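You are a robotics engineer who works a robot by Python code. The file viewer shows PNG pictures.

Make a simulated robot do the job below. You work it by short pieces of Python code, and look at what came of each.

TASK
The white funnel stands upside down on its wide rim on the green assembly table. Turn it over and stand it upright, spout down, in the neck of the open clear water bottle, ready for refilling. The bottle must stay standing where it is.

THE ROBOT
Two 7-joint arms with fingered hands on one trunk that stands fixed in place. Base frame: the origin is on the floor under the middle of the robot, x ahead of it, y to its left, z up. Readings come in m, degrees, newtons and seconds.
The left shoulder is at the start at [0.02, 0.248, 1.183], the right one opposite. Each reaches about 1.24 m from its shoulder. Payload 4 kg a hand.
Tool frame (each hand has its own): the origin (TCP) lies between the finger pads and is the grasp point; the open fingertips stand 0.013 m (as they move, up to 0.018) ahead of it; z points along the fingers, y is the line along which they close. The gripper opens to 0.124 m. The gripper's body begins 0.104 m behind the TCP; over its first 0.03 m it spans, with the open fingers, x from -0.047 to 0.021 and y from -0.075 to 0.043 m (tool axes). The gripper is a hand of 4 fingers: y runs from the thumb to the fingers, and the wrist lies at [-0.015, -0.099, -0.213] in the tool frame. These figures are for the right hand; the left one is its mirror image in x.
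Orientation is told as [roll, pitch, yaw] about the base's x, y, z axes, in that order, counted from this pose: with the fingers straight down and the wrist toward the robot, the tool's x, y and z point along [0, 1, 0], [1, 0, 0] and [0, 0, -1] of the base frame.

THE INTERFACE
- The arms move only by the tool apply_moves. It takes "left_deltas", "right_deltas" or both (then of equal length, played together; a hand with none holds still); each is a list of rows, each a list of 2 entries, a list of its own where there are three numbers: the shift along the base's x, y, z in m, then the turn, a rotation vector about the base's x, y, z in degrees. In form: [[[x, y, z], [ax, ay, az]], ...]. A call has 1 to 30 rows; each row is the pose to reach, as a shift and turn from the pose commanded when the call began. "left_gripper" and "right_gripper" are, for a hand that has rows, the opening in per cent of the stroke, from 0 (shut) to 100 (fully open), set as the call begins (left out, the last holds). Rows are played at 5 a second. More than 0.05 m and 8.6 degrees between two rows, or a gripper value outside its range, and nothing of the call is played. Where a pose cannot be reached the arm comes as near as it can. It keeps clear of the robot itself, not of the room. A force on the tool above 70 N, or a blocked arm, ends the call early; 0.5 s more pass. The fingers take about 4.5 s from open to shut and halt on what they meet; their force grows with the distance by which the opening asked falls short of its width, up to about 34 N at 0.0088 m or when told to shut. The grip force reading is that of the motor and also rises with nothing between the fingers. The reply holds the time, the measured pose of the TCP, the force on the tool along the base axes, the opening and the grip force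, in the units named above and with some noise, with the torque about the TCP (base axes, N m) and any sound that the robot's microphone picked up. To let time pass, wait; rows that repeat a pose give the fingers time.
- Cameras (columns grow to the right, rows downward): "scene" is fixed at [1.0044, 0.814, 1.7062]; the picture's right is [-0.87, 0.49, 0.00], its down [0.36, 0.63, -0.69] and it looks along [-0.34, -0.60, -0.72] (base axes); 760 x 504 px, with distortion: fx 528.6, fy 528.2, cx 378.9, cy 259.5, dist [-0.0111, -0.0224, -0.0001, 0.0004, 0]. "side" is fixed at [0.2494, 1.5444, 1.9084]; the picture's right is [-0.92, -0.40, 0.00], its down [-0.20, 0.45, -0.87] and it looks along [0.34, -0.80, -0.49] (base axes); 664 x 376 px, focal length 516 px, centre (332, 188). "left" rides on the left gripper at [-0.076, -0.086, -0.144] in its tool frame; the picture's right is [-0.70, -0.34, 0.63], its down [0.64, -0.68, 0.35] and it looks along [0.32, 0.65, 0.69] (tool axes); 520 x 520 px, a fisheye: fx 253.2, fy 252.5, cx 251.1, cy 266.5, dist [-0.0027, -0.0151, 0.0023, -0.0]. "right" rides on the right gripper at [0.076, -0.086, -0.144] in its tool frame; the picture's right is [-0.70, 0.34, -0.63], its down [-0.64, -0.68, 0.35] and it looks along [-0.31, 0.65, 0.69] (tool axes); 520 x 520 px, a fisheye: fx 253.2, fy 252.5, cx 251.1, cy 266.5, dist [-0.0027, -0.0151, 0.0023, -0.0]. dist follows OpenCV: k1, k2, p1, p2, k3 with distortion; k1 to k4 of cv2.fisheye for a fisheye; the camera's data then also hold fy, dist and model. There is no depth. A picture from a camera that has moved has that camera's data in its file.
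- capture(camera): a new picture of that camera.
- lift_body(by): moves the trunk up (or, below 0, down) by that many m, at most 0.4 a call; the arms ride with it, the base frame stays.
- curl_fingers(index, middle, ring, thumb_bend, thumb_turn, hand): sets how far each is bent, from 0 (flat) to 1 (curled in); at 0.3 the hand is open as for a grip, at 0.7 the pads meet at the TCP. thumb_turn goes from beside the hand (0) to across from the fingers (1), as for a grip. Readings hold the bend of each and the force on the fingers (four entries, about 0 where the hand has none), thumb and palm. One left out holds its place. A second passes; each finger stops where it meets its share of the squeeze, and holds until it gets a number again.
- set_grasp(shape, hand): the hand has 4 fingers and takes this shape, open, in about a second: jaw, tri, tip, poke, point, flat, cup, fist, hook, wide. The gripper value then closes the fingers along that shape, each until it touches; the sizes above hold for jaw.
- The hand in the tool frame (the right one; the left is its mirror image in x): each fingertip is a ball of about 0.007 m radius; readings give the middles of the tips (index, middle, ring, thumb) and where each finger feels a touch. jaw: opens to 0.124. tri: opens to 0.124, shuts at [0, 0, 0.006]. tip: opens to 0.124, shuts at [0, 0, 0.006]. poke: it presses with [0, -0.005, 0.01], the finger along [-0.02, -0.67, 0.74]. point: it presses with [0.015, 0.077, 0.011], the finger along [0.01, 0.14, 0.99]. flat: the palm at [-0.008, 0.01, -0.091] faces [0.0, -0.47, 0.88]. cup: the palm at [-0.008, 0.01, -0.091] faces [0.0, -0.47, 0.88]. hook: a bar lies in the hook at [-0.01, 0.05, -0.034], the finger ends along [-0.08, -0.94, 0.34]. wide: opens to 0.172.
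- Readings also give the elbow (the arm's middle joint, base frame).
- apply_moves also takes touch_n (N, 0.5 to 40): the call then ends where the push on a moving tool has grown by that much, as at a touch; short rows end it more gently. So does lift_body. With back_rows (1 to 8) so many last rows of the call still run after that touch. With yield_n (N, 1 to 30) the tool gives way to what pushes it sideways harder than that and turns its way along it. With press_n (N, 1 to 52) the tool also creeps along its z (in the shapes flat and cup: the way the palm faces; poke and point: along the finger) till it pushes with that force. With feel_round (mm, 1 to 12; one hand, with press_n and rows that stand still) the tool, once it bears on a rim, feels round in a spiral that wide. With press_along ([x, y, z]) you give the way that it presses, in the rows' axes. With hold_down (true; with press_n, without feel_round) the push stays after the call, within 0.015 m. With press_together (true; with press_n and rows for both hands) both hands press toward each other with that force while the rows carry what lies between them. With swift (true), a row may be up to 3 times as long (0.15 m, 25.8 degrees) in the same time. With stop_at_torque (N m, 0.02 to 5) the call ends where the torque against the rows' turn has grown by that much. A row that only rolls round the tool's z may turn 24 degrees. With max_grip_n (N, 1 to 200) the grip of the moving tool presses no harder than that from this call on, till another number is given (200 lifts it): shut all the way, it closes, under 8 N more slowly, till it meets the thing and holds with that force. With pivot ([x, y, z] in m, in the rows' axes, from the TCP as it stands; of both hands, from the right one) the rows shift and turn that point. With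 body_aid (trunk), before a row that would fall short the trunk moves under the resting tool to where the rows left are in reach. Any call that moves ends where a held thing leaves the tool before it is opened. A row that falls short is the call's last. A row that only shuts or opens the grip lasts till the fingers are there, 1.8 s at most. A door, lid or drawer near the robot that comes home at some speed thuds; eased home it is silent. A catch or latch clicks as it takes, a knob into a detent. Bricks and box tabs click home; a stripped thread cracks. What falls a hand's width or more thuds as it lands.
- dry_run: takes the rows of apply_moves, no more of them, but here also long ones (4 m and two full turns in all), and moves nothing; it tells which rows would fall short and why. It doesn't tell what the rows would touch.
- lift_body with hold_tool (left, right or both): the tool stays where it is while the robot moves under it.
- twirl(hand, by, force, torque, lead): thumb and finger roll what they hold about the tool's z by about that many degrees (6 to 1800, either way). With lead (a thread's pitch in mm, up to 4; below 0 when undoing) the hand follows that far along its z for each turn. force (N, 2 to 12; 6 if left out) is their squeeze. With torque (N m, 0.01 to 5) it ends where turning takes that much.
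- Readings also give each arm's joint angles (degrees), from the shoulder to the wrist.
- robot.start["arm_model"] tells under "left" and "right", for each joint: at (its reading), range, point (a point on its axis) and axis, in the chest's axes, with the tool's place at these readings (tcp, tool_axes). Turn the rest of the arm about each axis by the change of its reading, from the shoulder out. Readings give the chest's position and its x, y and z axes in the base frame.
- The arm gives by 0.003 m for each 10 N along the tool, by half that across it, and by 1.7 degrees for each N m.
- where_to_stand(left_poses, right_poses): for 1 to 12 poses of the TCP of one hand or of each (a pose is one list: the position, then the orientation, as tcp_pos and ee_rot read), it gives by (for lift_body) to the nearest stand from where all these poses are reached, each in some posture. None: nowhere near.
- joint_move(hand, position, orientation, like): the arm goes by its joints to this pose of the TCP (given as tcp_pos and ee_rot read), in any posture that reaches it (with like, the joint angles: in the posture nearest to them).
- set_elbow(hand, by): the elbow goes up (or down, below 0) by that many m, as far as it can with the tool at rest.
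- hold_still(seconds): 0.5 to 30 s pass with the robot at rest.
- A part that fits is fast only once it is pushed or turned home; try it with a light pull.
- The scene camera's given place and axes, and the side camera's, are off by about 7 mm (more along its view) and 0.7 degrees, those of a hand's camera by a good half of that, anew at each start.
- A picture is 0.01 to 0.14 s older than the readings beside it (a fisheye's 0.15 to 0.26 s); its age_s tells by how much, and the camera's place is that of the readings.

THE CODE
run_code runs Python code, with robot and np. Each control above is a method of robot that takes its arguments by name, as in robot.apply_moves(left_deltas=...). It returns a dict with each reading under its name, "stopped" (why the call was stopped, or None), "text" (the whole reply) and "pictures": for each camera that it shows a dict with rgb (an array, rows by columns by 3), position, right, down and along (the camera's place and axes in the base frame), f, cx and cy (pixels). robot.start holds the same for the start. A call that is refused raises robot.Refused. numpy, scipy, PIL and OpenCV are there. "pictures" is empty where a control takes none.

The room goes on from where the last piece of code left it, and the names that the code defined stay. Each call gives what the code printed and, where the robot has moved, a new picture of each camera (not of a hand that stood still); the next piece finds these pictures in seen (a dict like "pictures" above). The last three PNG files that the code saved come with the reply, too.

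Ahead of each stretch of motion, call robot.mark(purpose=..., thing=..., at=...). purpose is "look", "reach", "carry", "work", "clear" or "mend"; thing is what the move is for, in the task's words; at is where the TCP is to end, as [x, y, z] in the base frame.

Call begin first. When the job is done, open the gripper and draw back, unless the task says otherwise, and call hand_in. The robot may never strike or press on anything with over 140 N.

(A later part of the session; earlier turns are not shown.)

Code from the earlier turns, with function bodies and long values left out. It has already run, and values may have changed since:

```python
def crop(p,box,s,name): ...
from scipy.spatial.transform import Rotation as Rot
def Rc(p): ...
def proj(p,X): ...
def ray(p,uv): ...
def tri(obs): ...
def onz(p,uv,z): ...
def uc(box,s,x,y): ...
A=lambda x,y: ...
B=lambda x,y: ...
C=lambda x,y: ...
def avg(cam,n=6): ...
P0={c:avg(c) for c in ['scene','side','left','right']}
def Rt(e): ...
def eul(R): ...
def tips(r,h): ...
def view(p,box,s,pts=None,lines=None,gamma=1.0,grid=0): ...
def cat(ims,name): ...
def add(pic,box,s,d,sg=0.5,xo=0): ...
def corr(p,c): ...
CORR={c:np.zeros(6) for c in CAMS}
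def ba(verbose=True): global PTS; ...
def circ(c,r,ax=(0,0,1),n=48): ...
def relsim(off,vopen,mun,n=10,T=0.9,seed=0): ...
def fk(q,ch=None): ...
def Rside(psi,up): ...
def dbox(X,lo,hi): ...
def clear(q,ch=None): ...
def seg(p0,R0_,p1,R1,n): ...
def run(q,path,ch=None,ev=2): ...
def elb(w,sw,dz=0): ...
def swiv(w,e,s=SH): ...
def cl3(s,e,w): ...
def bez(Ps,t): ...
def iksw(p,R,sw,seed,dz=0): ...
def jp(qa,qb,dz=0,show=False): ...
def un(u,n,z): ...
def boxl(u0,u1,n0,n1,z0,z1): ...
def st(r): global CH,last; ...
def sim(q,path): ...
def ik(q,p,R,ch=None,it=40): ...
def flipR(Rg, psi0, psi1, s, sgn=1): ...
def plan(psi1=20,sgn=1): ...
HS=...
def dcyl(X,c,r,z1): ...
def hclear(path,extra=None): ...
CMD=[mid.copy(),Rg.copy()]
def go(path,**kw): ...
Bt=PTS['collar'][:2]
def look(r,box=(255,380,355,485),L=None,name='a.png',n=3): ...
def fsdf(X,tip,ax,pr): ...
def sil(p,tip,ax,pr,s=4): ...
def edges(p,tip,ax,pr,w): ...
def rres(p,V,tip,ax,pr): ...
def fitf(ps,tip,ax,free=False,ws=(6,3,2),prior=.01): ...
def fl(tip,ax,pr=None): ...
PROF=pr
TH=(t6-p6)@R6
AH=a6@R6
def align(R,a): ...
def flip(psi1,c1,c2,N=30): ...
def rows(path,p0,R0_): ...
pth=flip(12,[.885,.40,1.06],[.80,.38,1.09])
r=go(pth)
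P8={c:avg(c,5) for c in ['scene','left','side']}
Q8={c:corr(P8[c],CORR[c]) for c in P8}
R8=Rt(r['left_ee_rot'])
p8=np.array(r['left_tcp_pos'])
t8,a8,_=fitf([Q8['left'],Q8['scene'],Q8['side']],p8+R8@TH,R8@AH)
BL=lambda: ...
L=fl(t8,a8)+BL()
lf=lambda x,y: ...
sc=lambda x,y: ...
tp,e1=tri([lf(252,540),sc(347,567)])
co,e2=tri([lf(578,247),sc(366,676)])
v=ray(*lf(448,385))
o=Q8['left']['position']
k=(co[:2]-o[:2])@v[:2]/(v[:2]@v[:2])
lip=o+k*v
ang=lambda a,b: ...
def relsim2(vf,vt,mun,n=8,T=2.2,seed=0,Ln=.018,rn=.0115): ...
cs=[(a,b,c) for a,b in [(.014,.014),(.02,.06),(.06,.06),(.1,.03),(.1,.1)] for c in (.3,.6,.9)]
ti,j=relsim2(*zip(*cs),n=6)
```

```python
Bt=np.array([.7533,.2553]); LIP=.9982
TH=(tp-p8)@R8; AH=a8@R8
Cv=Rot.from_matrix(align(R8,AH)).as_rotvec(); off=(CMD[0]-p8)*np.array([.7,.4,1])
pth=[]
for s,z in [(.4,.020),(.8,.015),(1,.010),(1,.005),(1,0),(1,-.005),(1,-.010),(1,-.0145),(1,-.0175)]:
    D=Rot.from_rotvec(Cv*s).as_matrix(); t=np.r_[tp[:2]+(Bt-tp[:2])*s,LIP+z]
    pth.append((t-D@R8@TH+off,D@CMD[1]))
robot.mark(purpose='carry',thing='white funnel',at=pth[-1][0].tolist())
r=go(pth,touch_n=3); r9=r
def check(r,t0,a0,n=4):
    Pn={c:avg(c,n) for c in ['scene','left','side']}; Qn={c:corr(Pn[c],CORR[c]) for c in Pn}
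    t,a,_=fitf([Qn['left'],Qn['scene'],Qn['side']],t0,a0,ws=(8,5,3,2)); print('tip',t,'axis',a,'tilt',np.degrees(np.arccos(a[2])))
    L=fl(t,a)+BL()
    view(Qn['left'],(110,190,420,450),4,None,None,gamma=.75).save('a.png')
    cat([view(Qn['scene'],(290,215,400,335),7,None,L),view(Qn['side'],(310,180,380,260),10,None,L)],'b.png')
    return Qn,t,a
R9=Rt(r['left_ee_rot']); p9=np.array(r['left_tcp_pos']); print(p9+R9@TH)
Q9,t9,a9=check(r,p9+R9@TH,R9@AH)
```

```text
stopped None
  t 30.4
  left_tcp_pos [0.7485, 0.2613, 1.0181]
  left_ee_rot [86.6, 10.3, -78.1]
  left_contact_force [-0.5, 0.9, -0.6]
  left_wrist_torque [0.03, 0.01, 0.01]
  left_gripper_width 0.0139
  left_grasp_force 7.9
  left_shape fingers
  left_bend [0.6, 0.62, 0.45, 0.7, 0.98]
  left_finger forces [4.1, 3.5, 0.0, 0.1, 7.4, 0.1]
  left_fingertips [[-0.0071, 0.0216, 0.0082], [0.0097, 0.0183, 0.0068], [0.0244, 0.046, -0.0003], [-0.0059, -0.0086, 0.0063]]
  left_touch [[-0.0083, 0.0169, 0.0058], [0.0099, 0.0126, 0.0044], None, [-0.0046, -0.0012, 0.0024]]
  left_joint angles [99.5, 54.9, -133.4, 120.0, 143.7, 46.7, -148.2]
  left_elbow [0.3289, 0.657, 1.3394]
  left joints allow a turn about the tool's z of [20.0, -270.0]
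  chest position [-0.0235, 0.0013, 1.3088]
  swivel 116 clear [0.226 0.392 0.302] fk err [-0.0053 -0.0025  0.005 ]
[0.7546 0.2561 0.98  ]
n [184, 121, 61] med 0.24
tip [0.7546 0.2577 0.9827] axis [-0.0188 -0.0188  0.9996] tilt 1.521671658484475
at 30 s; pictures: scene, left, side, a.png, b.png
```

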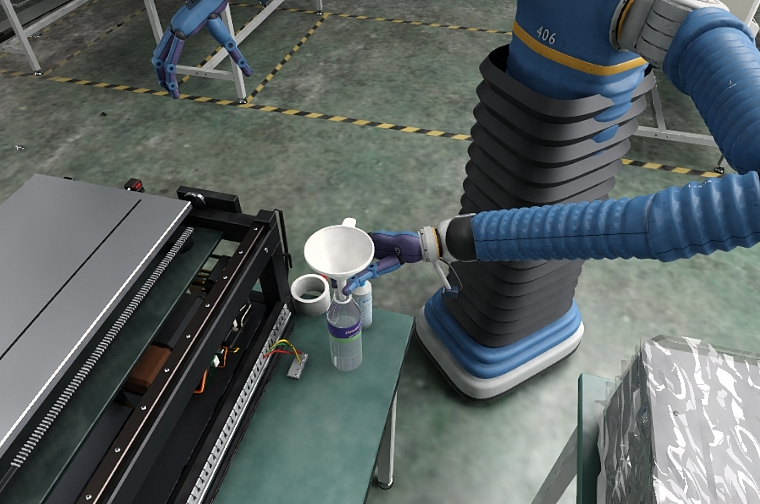

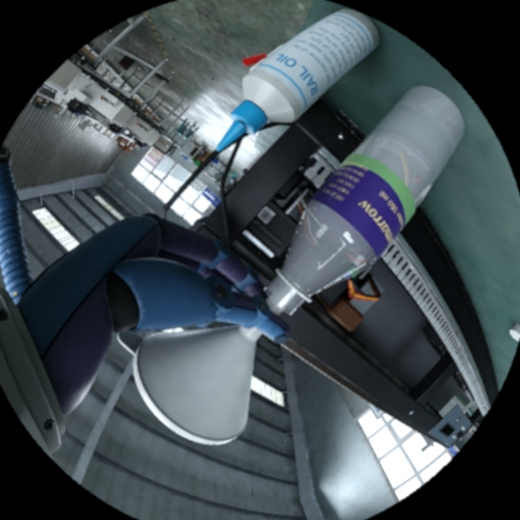

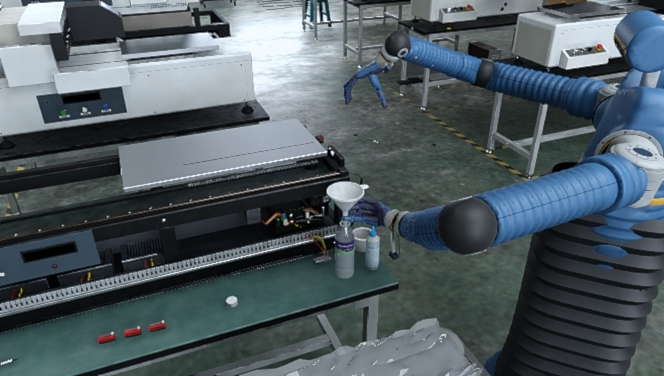

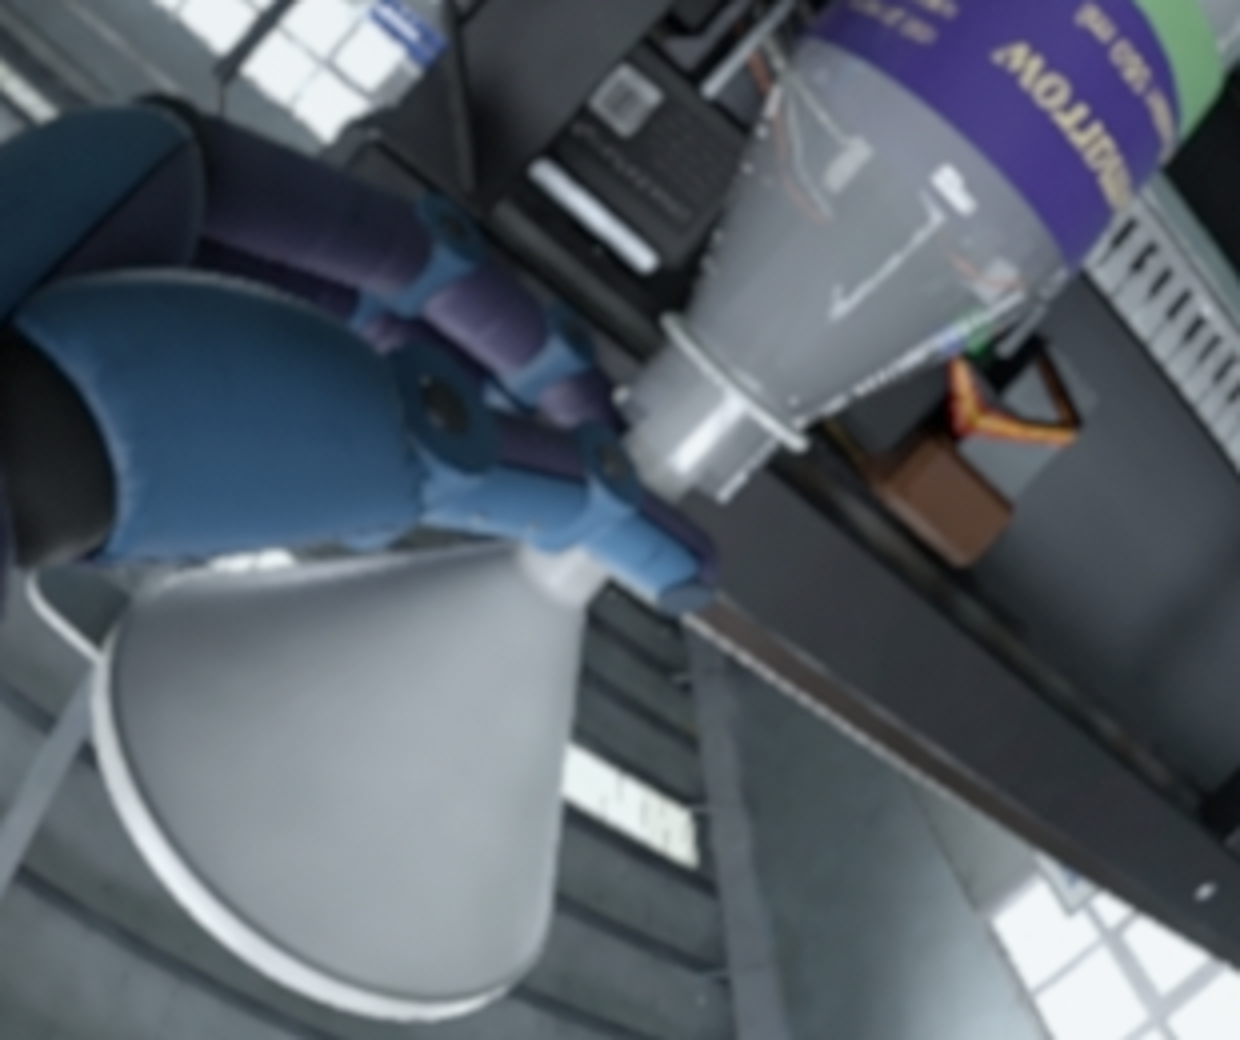

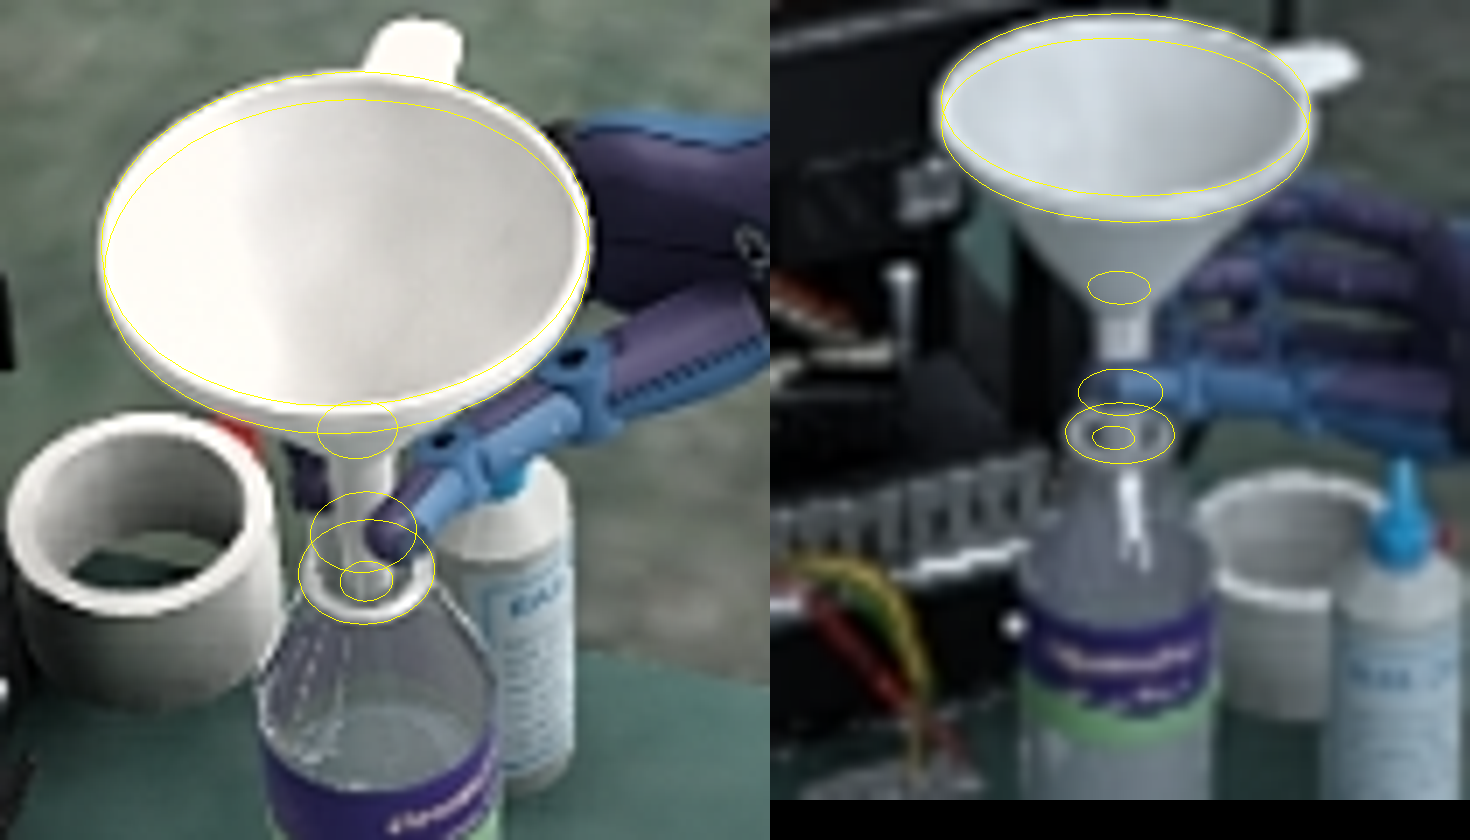

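```python
robot.mark(purpose='clear',thing='white funnel',at=CMD[0].tolist())
r=robot.curl_fingers(index=.3,middle=.3,ring=.3,thumb_bend=.3,hand='left'); st(r); r10=r
print([l for l in r['text'].splitlines() if not l.startswith(('left','right'))])
Q10,t10,a10=check(r,[*Bt,.94],[0,0,1])
```

```text
stopped None
  t 31.7
  left_tcp_pos [0.7485, 0.2613, 1.0181]
  left_ee_rot [86.6, 10.3, -78.1]
  left_contact_force [-0.4, -0.1, -0.1]
  left_mean force [-0.01, 0.04, -0.08]
  left_wrist_torque [0.0, 0.0, -0.01]
  left_gripper_width 0.0604
  left_grasp_force 0.0
  left_shape fingers
  left_bend [0.4, 0.43, 0.31, 0.42, 1.0]
  left_finger forces [0.1, 0.0, 0.0, 0.0, 0.1, 0.0]
  left_fingertips [[-0.0057, 0.0502, 0.0096], [0.011, 0.0459, 0.0123], [0.026, 0.0679, -0.0001], [-0.0014, -0.0238, 0.0107]]
  left_joint angles [99.5, 54.9, -133.4, 120.0, 143.7, 46.7, -148.2]
  left_elbow [0.3289, 0.657, 1.3394]
  chest position [-0.0235, 0.0013, 1.3088]
  swivel 116 clear [0.226 0.392 0.302] fk err [-0.0053 -0.0025  0.005 ]
['t: 31.7', 'trunk travel left (down, up): [-0.466, 0.012]', 'chest position: [-0.0235, 0.0013, 1.3088]', 'chest axes: [[1.0, 0.0, -0.0057], [0.0, 1.0, -0.0013], [0.0057, 0.0013, 1.0]]']
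n [144, 118, 60] med 0.23
tip [0.7521 0.2597 0.9485] axis [ 0.0219 -0.0709  0.9972] tilt 4.253805797767615
at 32 s; pictures: scene, left, side, a.png, b.png
```

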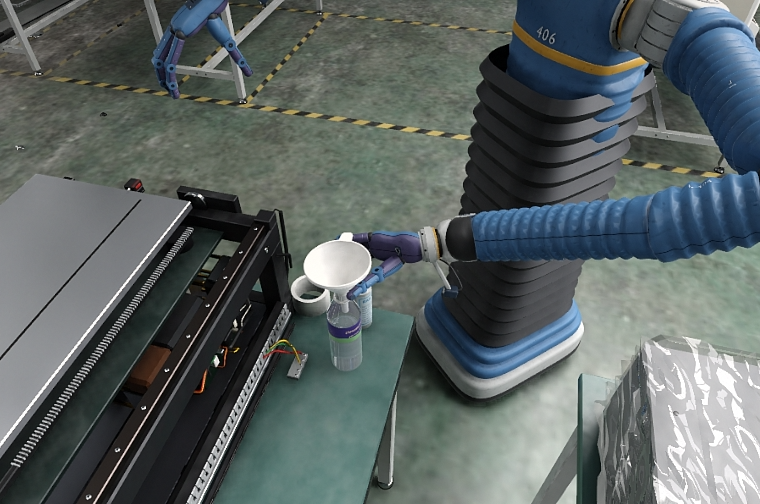

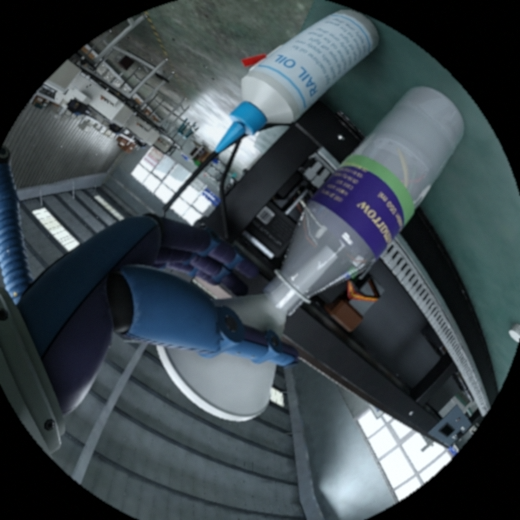

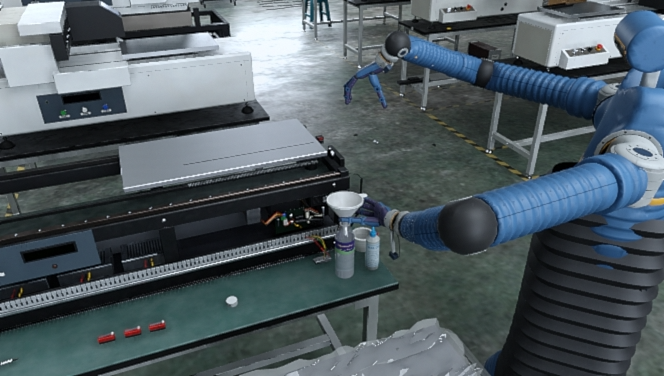

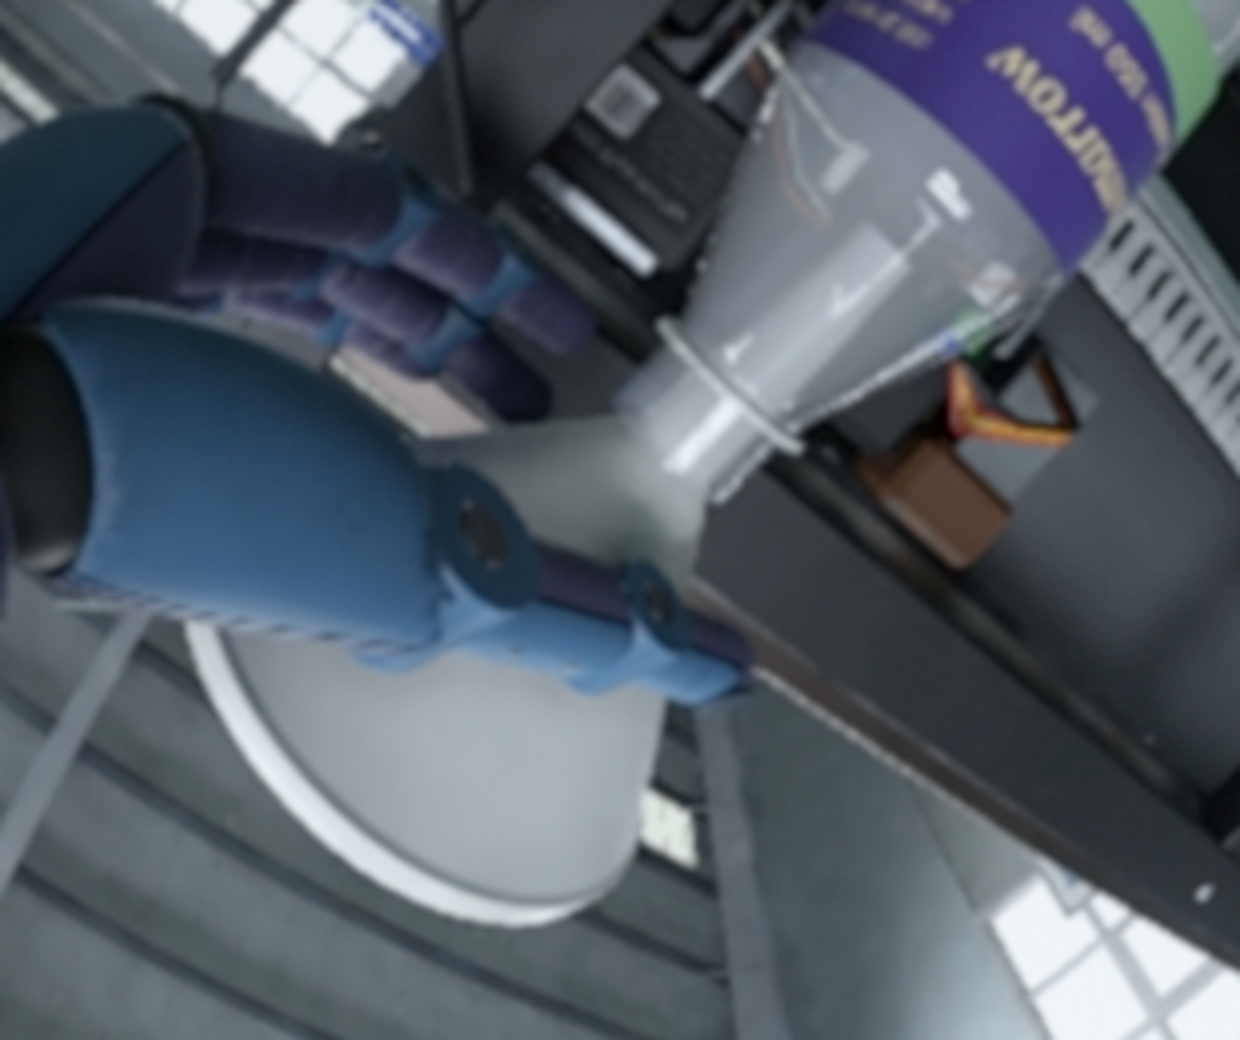

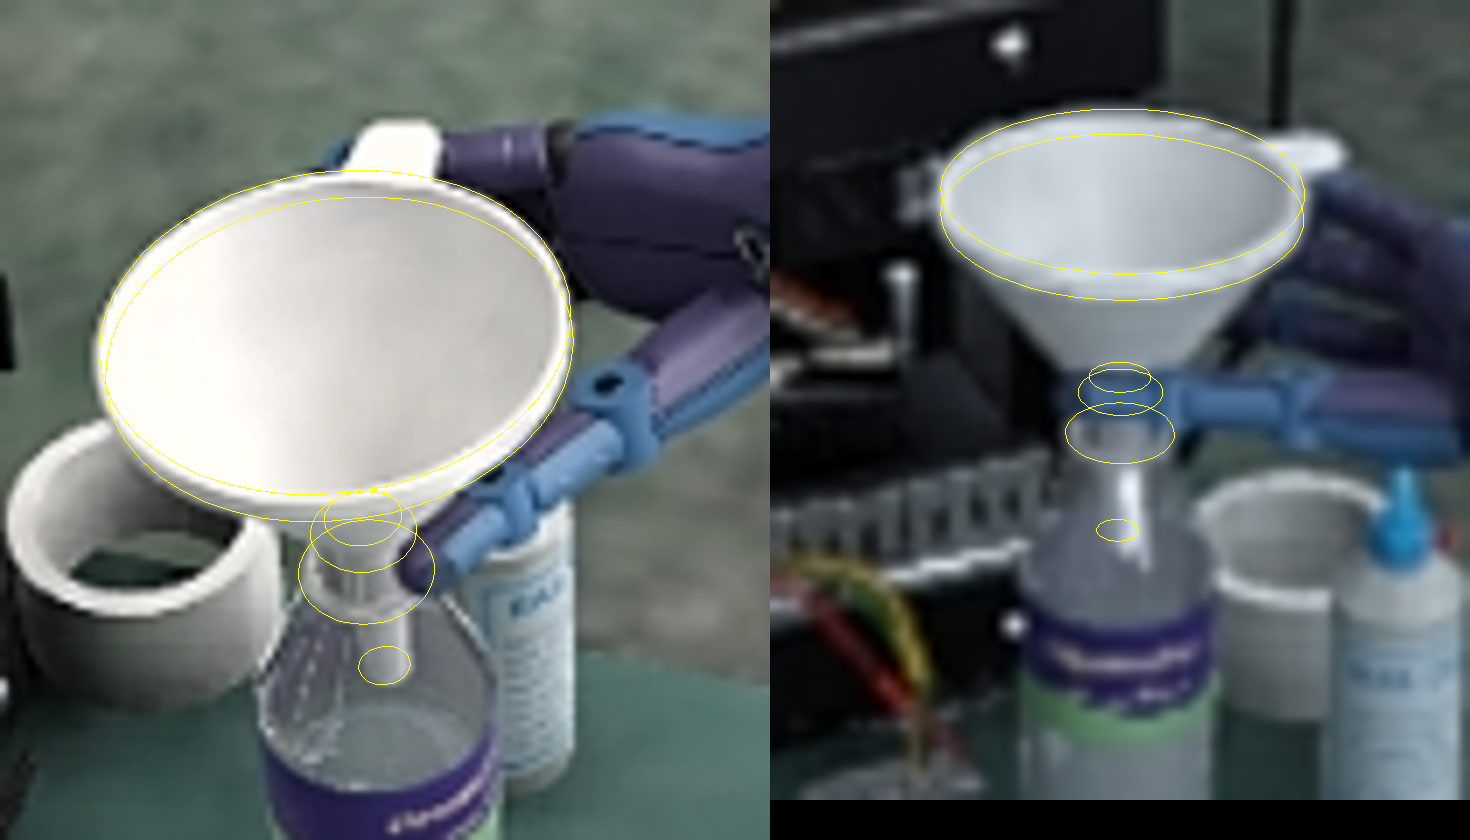

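```python
p_=CMD[0].copy(); R_=CMD[1].copy()
robot.mark(purpose='clear',thing='white funnel',at=(p_-[0,0,.012]).tolist())
r=go([(p_-[0,0,z],R_) for z in (.003,.006,.009,.011,.012)]); r11=r
Q11,t11,a11=check(r,t10-[0,0,.006],a10)
```

```text
stopped None
  t 33.5
  left_tcp_pos [0.7468, 0.2606, 1.0059]
  left_ee_rot [86.6, 10.3, -78.1]
  left_contact_force [0.7, 0.0, 0.2]
  left_wrist_torque [-0.01, 0.01, -0.02]
  left_gripper_width 0.1225
  left_grasp_force 0.0
  left_shape fingers
  left_bend [0.3, 0.3, 0.3, 0.32, 1.0]
  left_finger forces [0.0, 0.0, 0.0, 0.1, 0.0, 0.0]
  left_fingertips [[-0.008, 0.0693, 0.005], [0.0091, 0.0694, 0.0052], [0.0259, 0.0703, 0.0006], [0.0034, -0.0676, 0.0015]]
  left_joint angles [98.1, 54.5, -133.2, 119.3, 142.5, 47.3, -147.5]
  left_elbow [0.3347, 0.6574, 1.332]
  left joints allow a turn about the tool's z of [20.0, -270.0]
  chest position [-0.0235, 0.0013, 1.3088]
  swivel 117 clear [0.219 0.383 0.29 ] fk err [-0.0037 -0.0022  0.0055]
n [142, 120, 60] med 0.3
tip [0.75   0.2582 0.9493] axis [ 0.0411 -0.0536  0.9977] tilt 3.8743844193751564
at 33 s; pictures: scene, left, side, a.png, b.png
```

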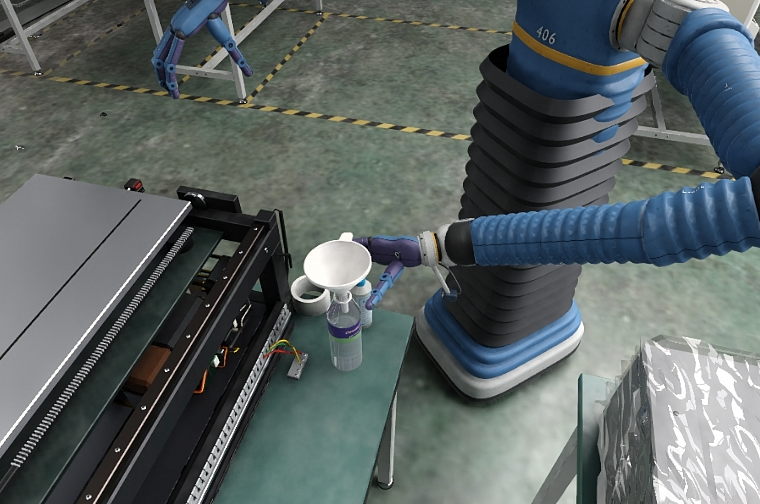

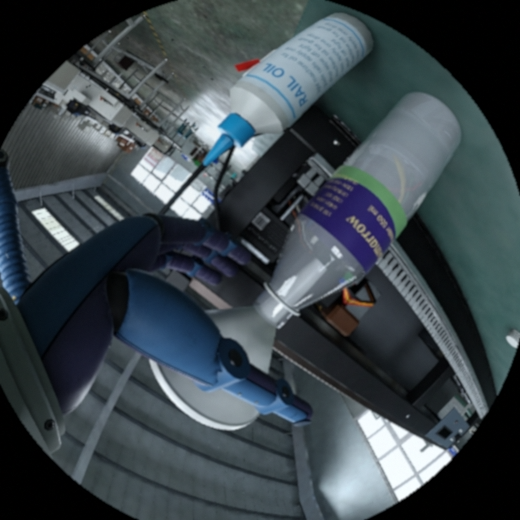

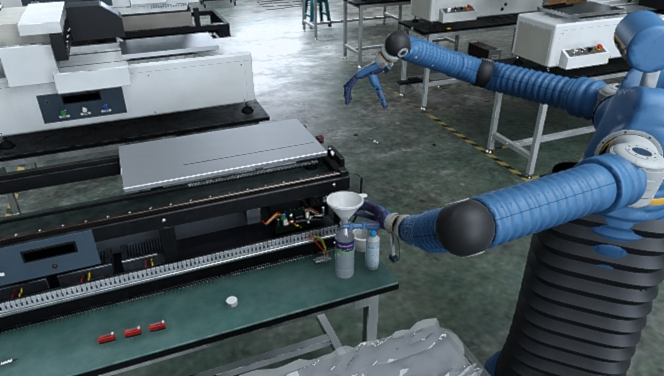

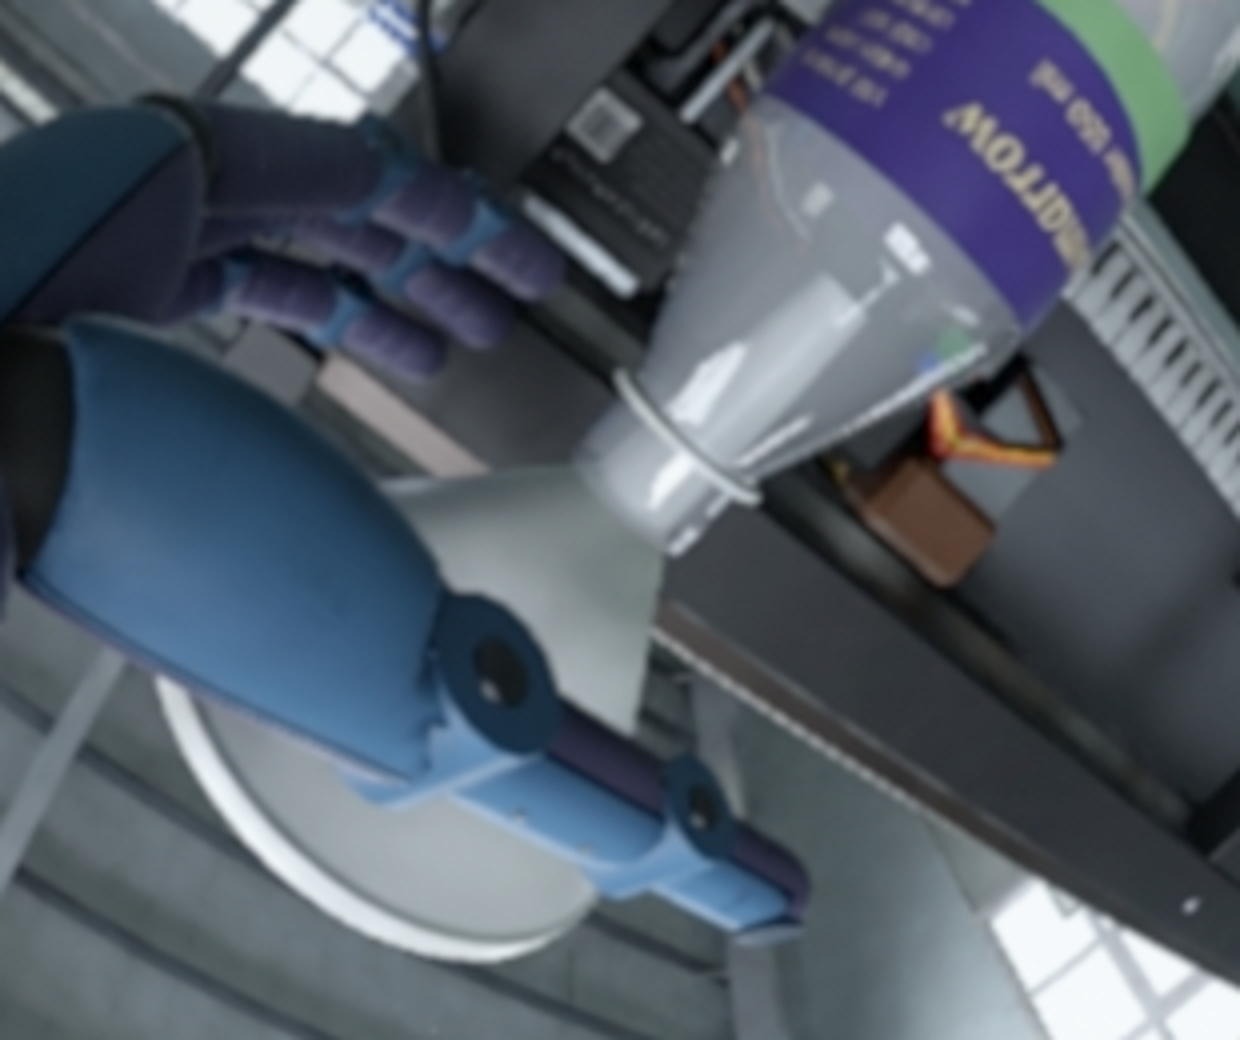

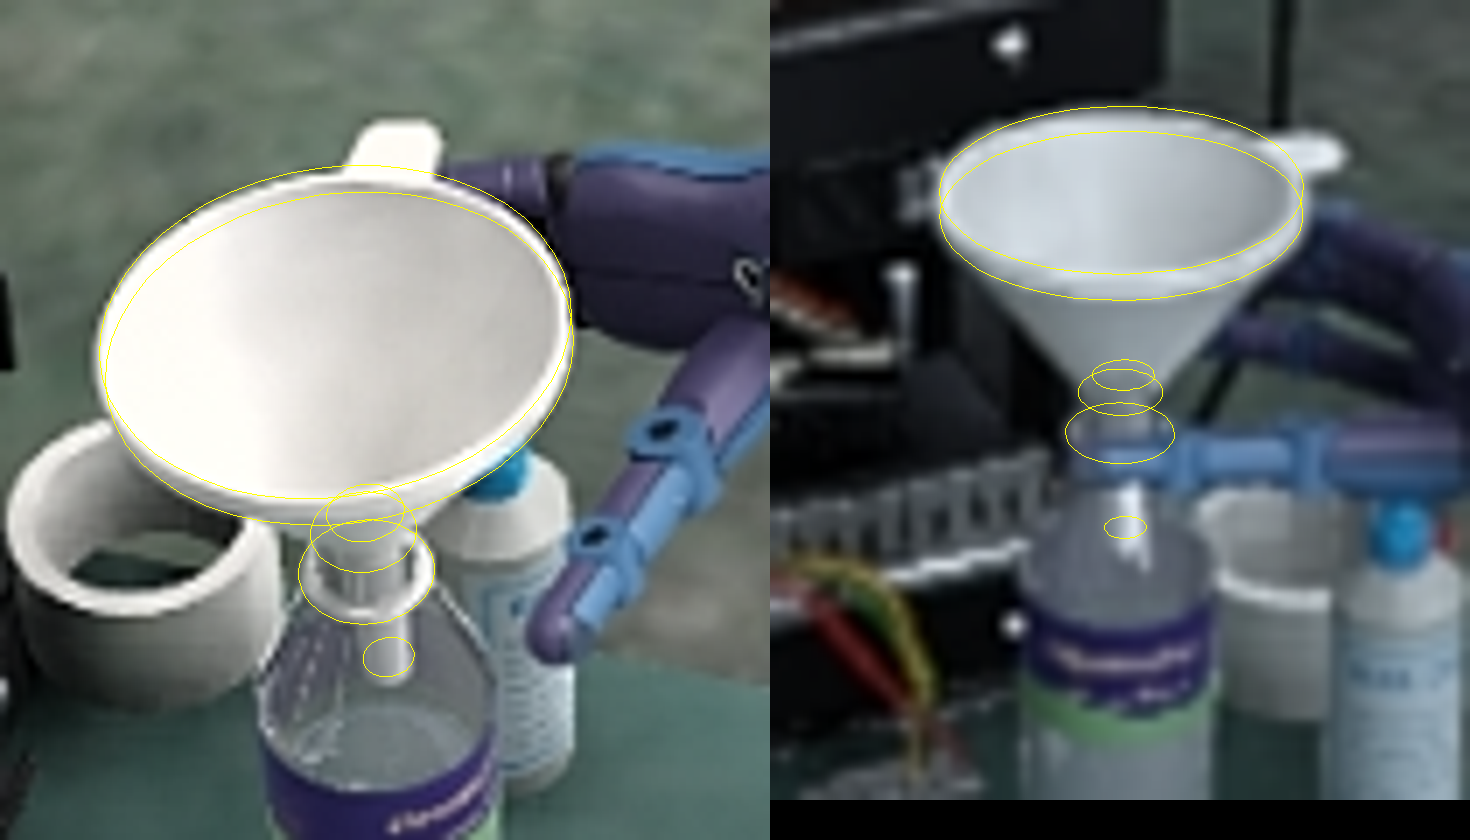

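```python
p_=CMD[0].copy(); b=-R_[:,2].copy(); b[2]=0; b/=np.linalg.norm(b)
pe=p_+.16*b+[0,.035,.035]
pth=[(bez([p_,p_+.08*b,p_+.14*b,pe],t),R_) for t in (.04,.12,.23,.36,.5,.65,.8,.93,1)]
qa,m,em,s=sim(np.array(r['left_joint angles']),pth); hc=hclear(pth)
fc=min((fsdf(p+HS[:,:3]@R.T,t11,a11,PROF)-HS[:,3]).min() for p,R in pth)
d=robot.dry_run(left_deltas=rows(pth,*CMD))['text']; print(qa.round(0),m,em,s,hc,fc,d)
if 'every row' in d and m.min()>.1 and hc.min()>.015 and fc>.01:
    robot.mark(purpose='clear',thing='white funnel',at=pe.tolist())
    r=go(pth); Q12,t12,a12=check(r,t11,a11)
    cat([view(P0['scene'],(280,225,400,385),5),view(Q12['scene'],(280,225,400,385),5)],'c.png')
```

```text
[ 101.   65. -139.  138.  142.   54. -158.] [0.209 0.364 0.287] 0.0 114 [0.032 0.026 0.08  0.162] 0.02606690798993857 every row is in reach
left fingertips at the last pose, as now bent (base frame): [[0.609, 0.198, 1.019], [0.611, 0.195, 1.036], [0.608, 0.19, 1.053], [0.579, 0.327, 1.055]]
stopped None
  t 35.7
  left_tcp_pos [0.5914, 0.2604, 1.0419]
  left_ee_rot [86.6, 10.3, -78.1]
  left_contact_force [0.4, 0.2, 0.5]
  left_wrist_torque [0.01, 0.01, -0.02]
  left_gripper_width 0.1227
  left_grasp_force 0.1
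  left_shape fingers
  left_bend [0.3, 0.3, 0.3, 0.32, 1.0]
  left_finger forces [0.1, 0.1, 0.0, 0.0, 0.0, 0.0]
  left_fingertips [[-0.008, 0.0693, 0.005], [0.0091, 0.0694, 0.0052], [0.0259, 0.0703, 0.0006], [0.0034, -0.0676, 0.0015]]
  left_joint angles [97.8, 66.5, -134.7, 139.4, 143.3, 54.0, -160.7]
  left_elbow [0.2461, 0.7112, 1.315]
  left joints allow a turn about the tool's z of [10.0, -270.0]
  chest position [-0.0242, 0.0029, 1.3088]
  swivel 111 clear [0.219 0.378 0.384] fk err [-0.0047 -0.0009  0.005 ]
n [96, 120, 68] med 0.27
tip [0.7508 0.2596 0.9487] axis [ 0.0393 -0.0652  0.9971] tilt 4.365340316565705
at 36 s; pictures: scene, left, side, a.png, b.png, c.png
```

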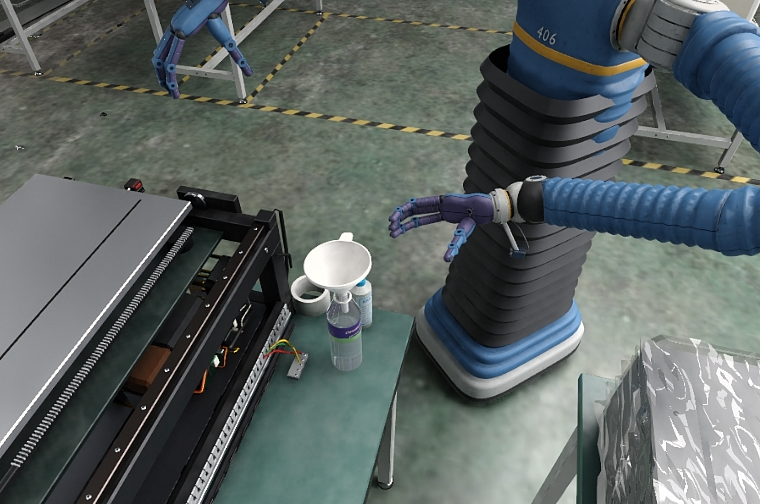

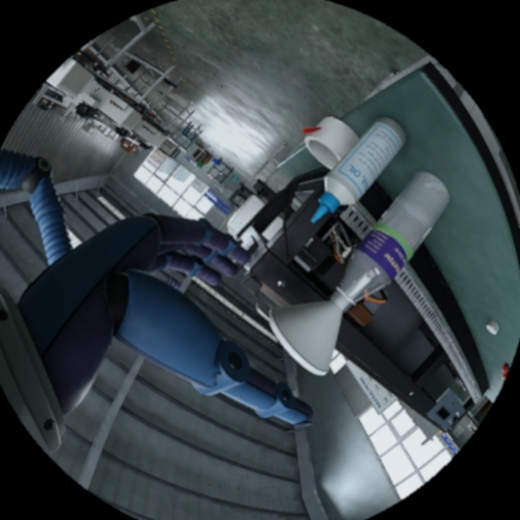

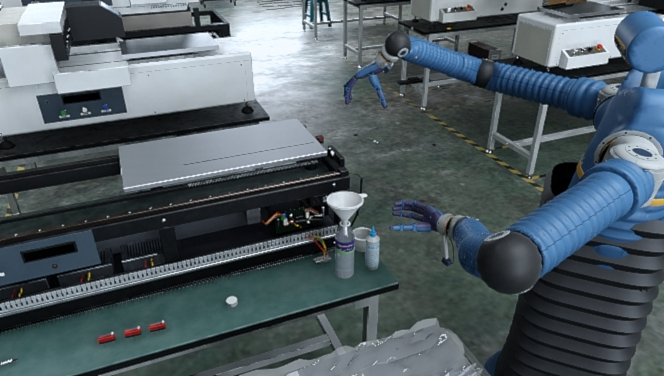

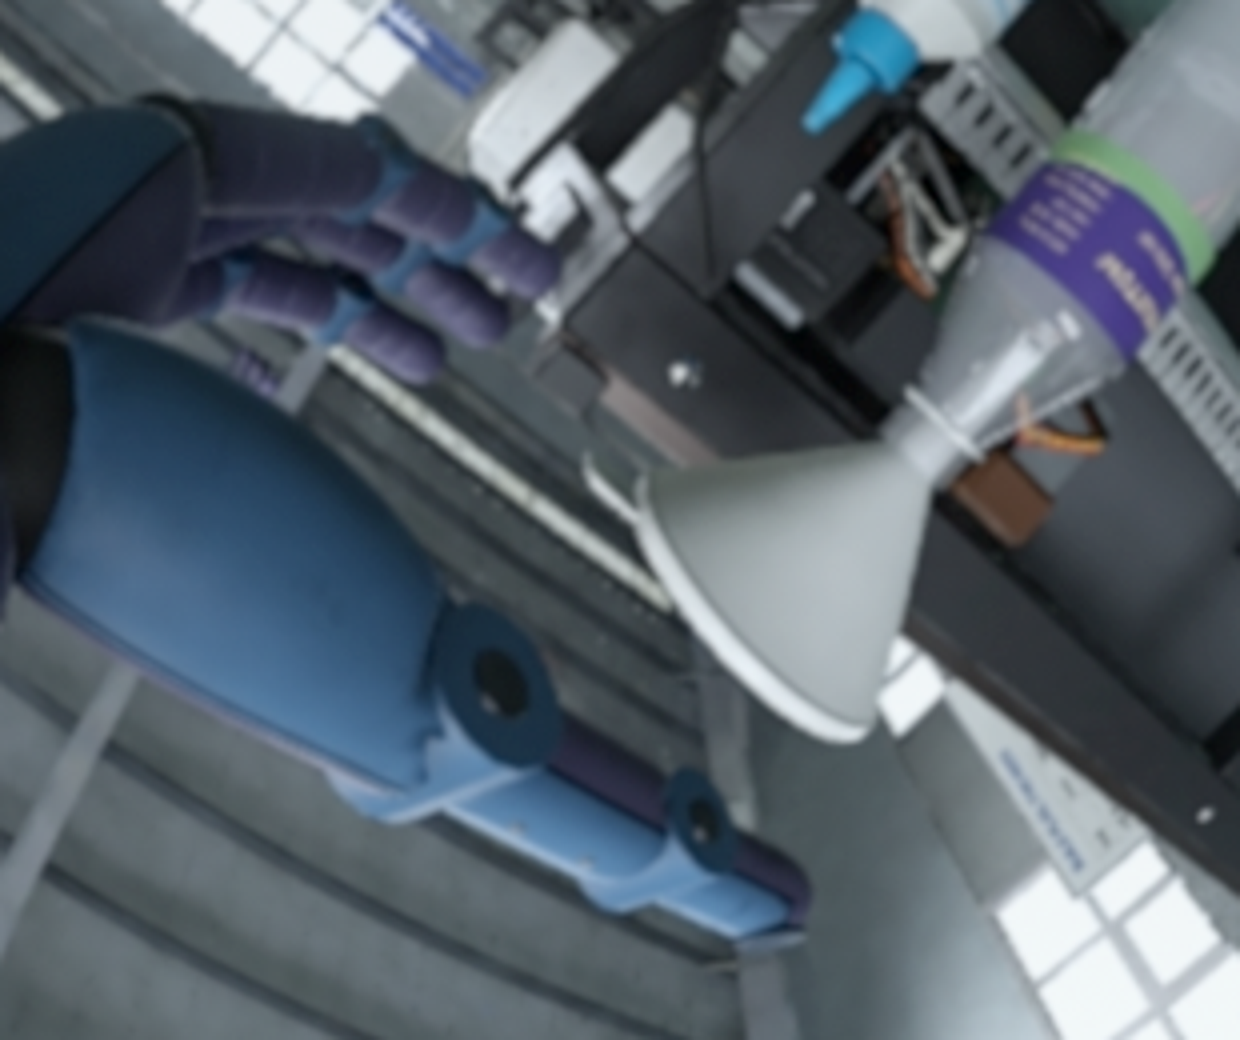

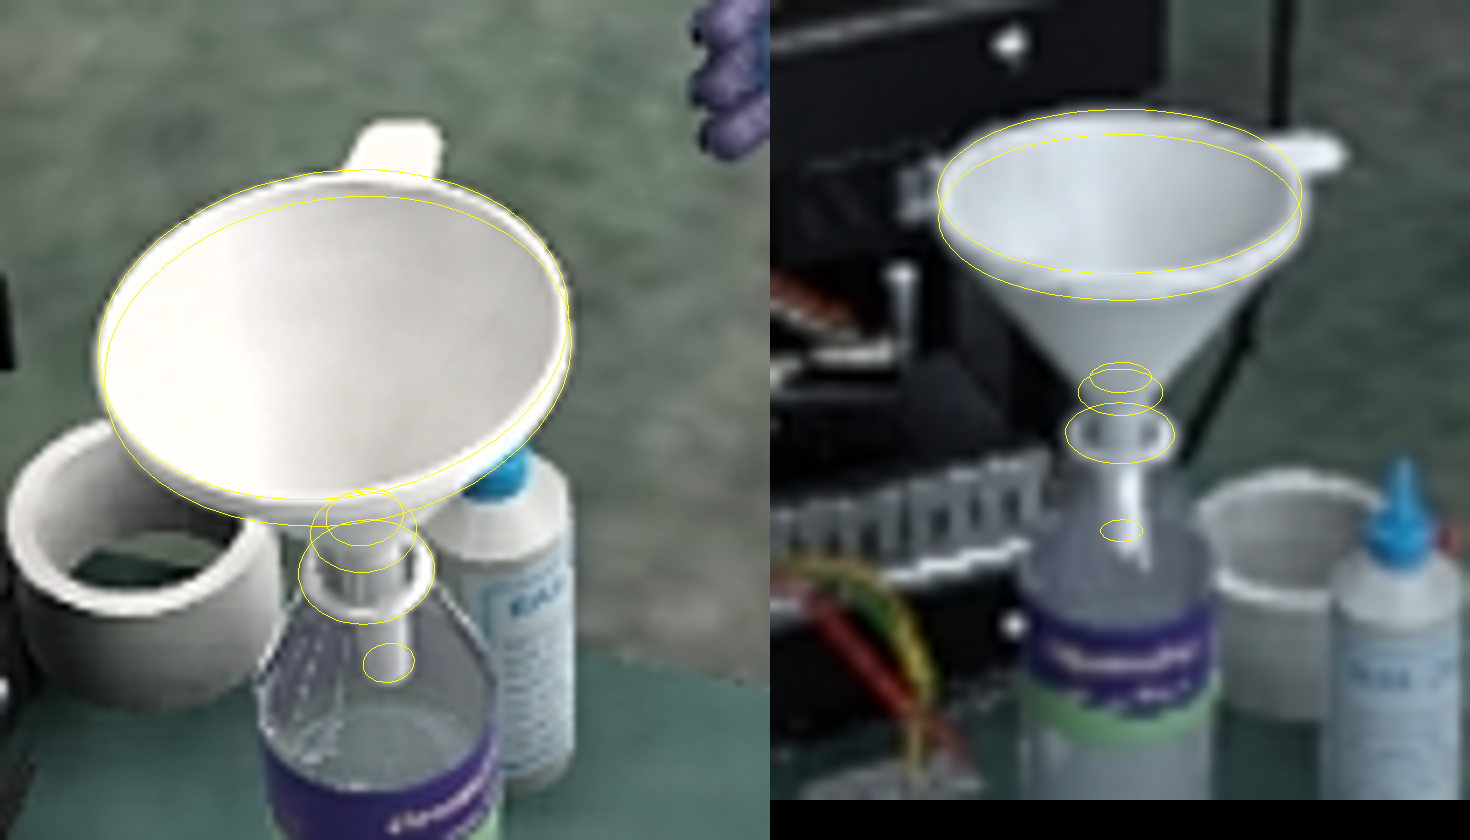

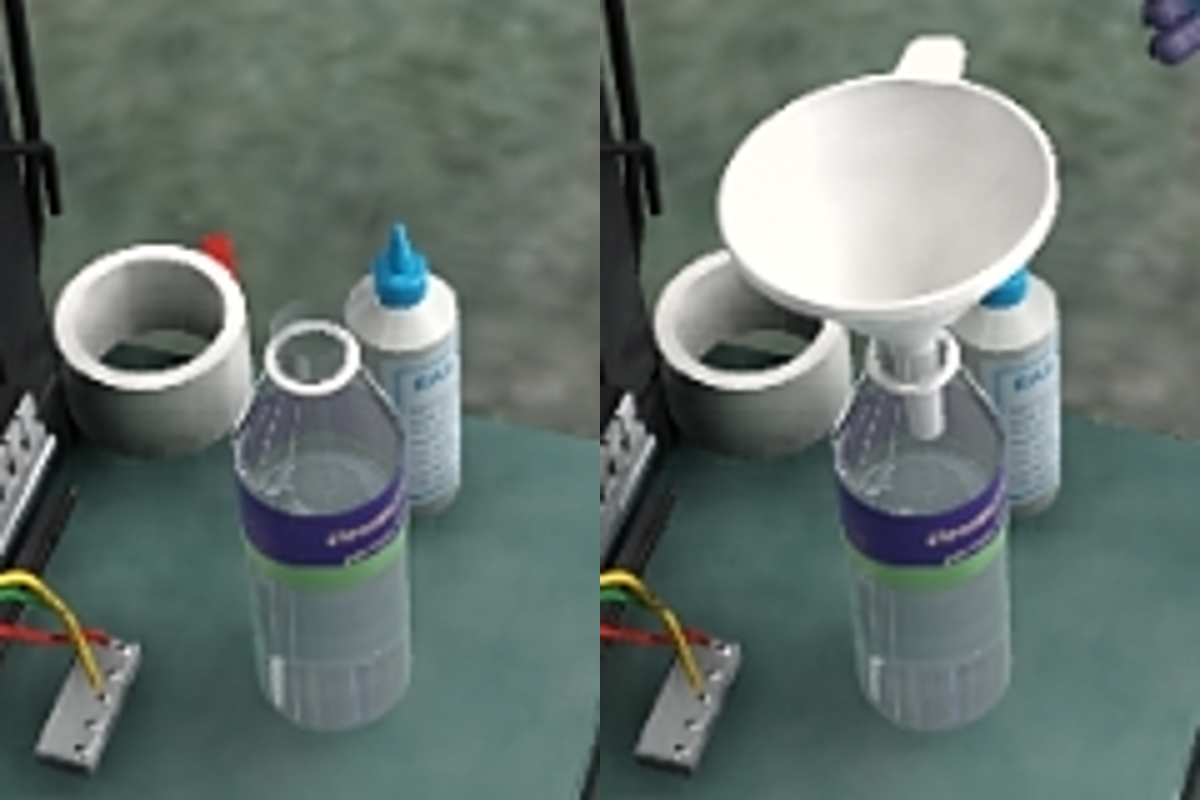

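Request:
hand_in()

```text
Handed in.
```

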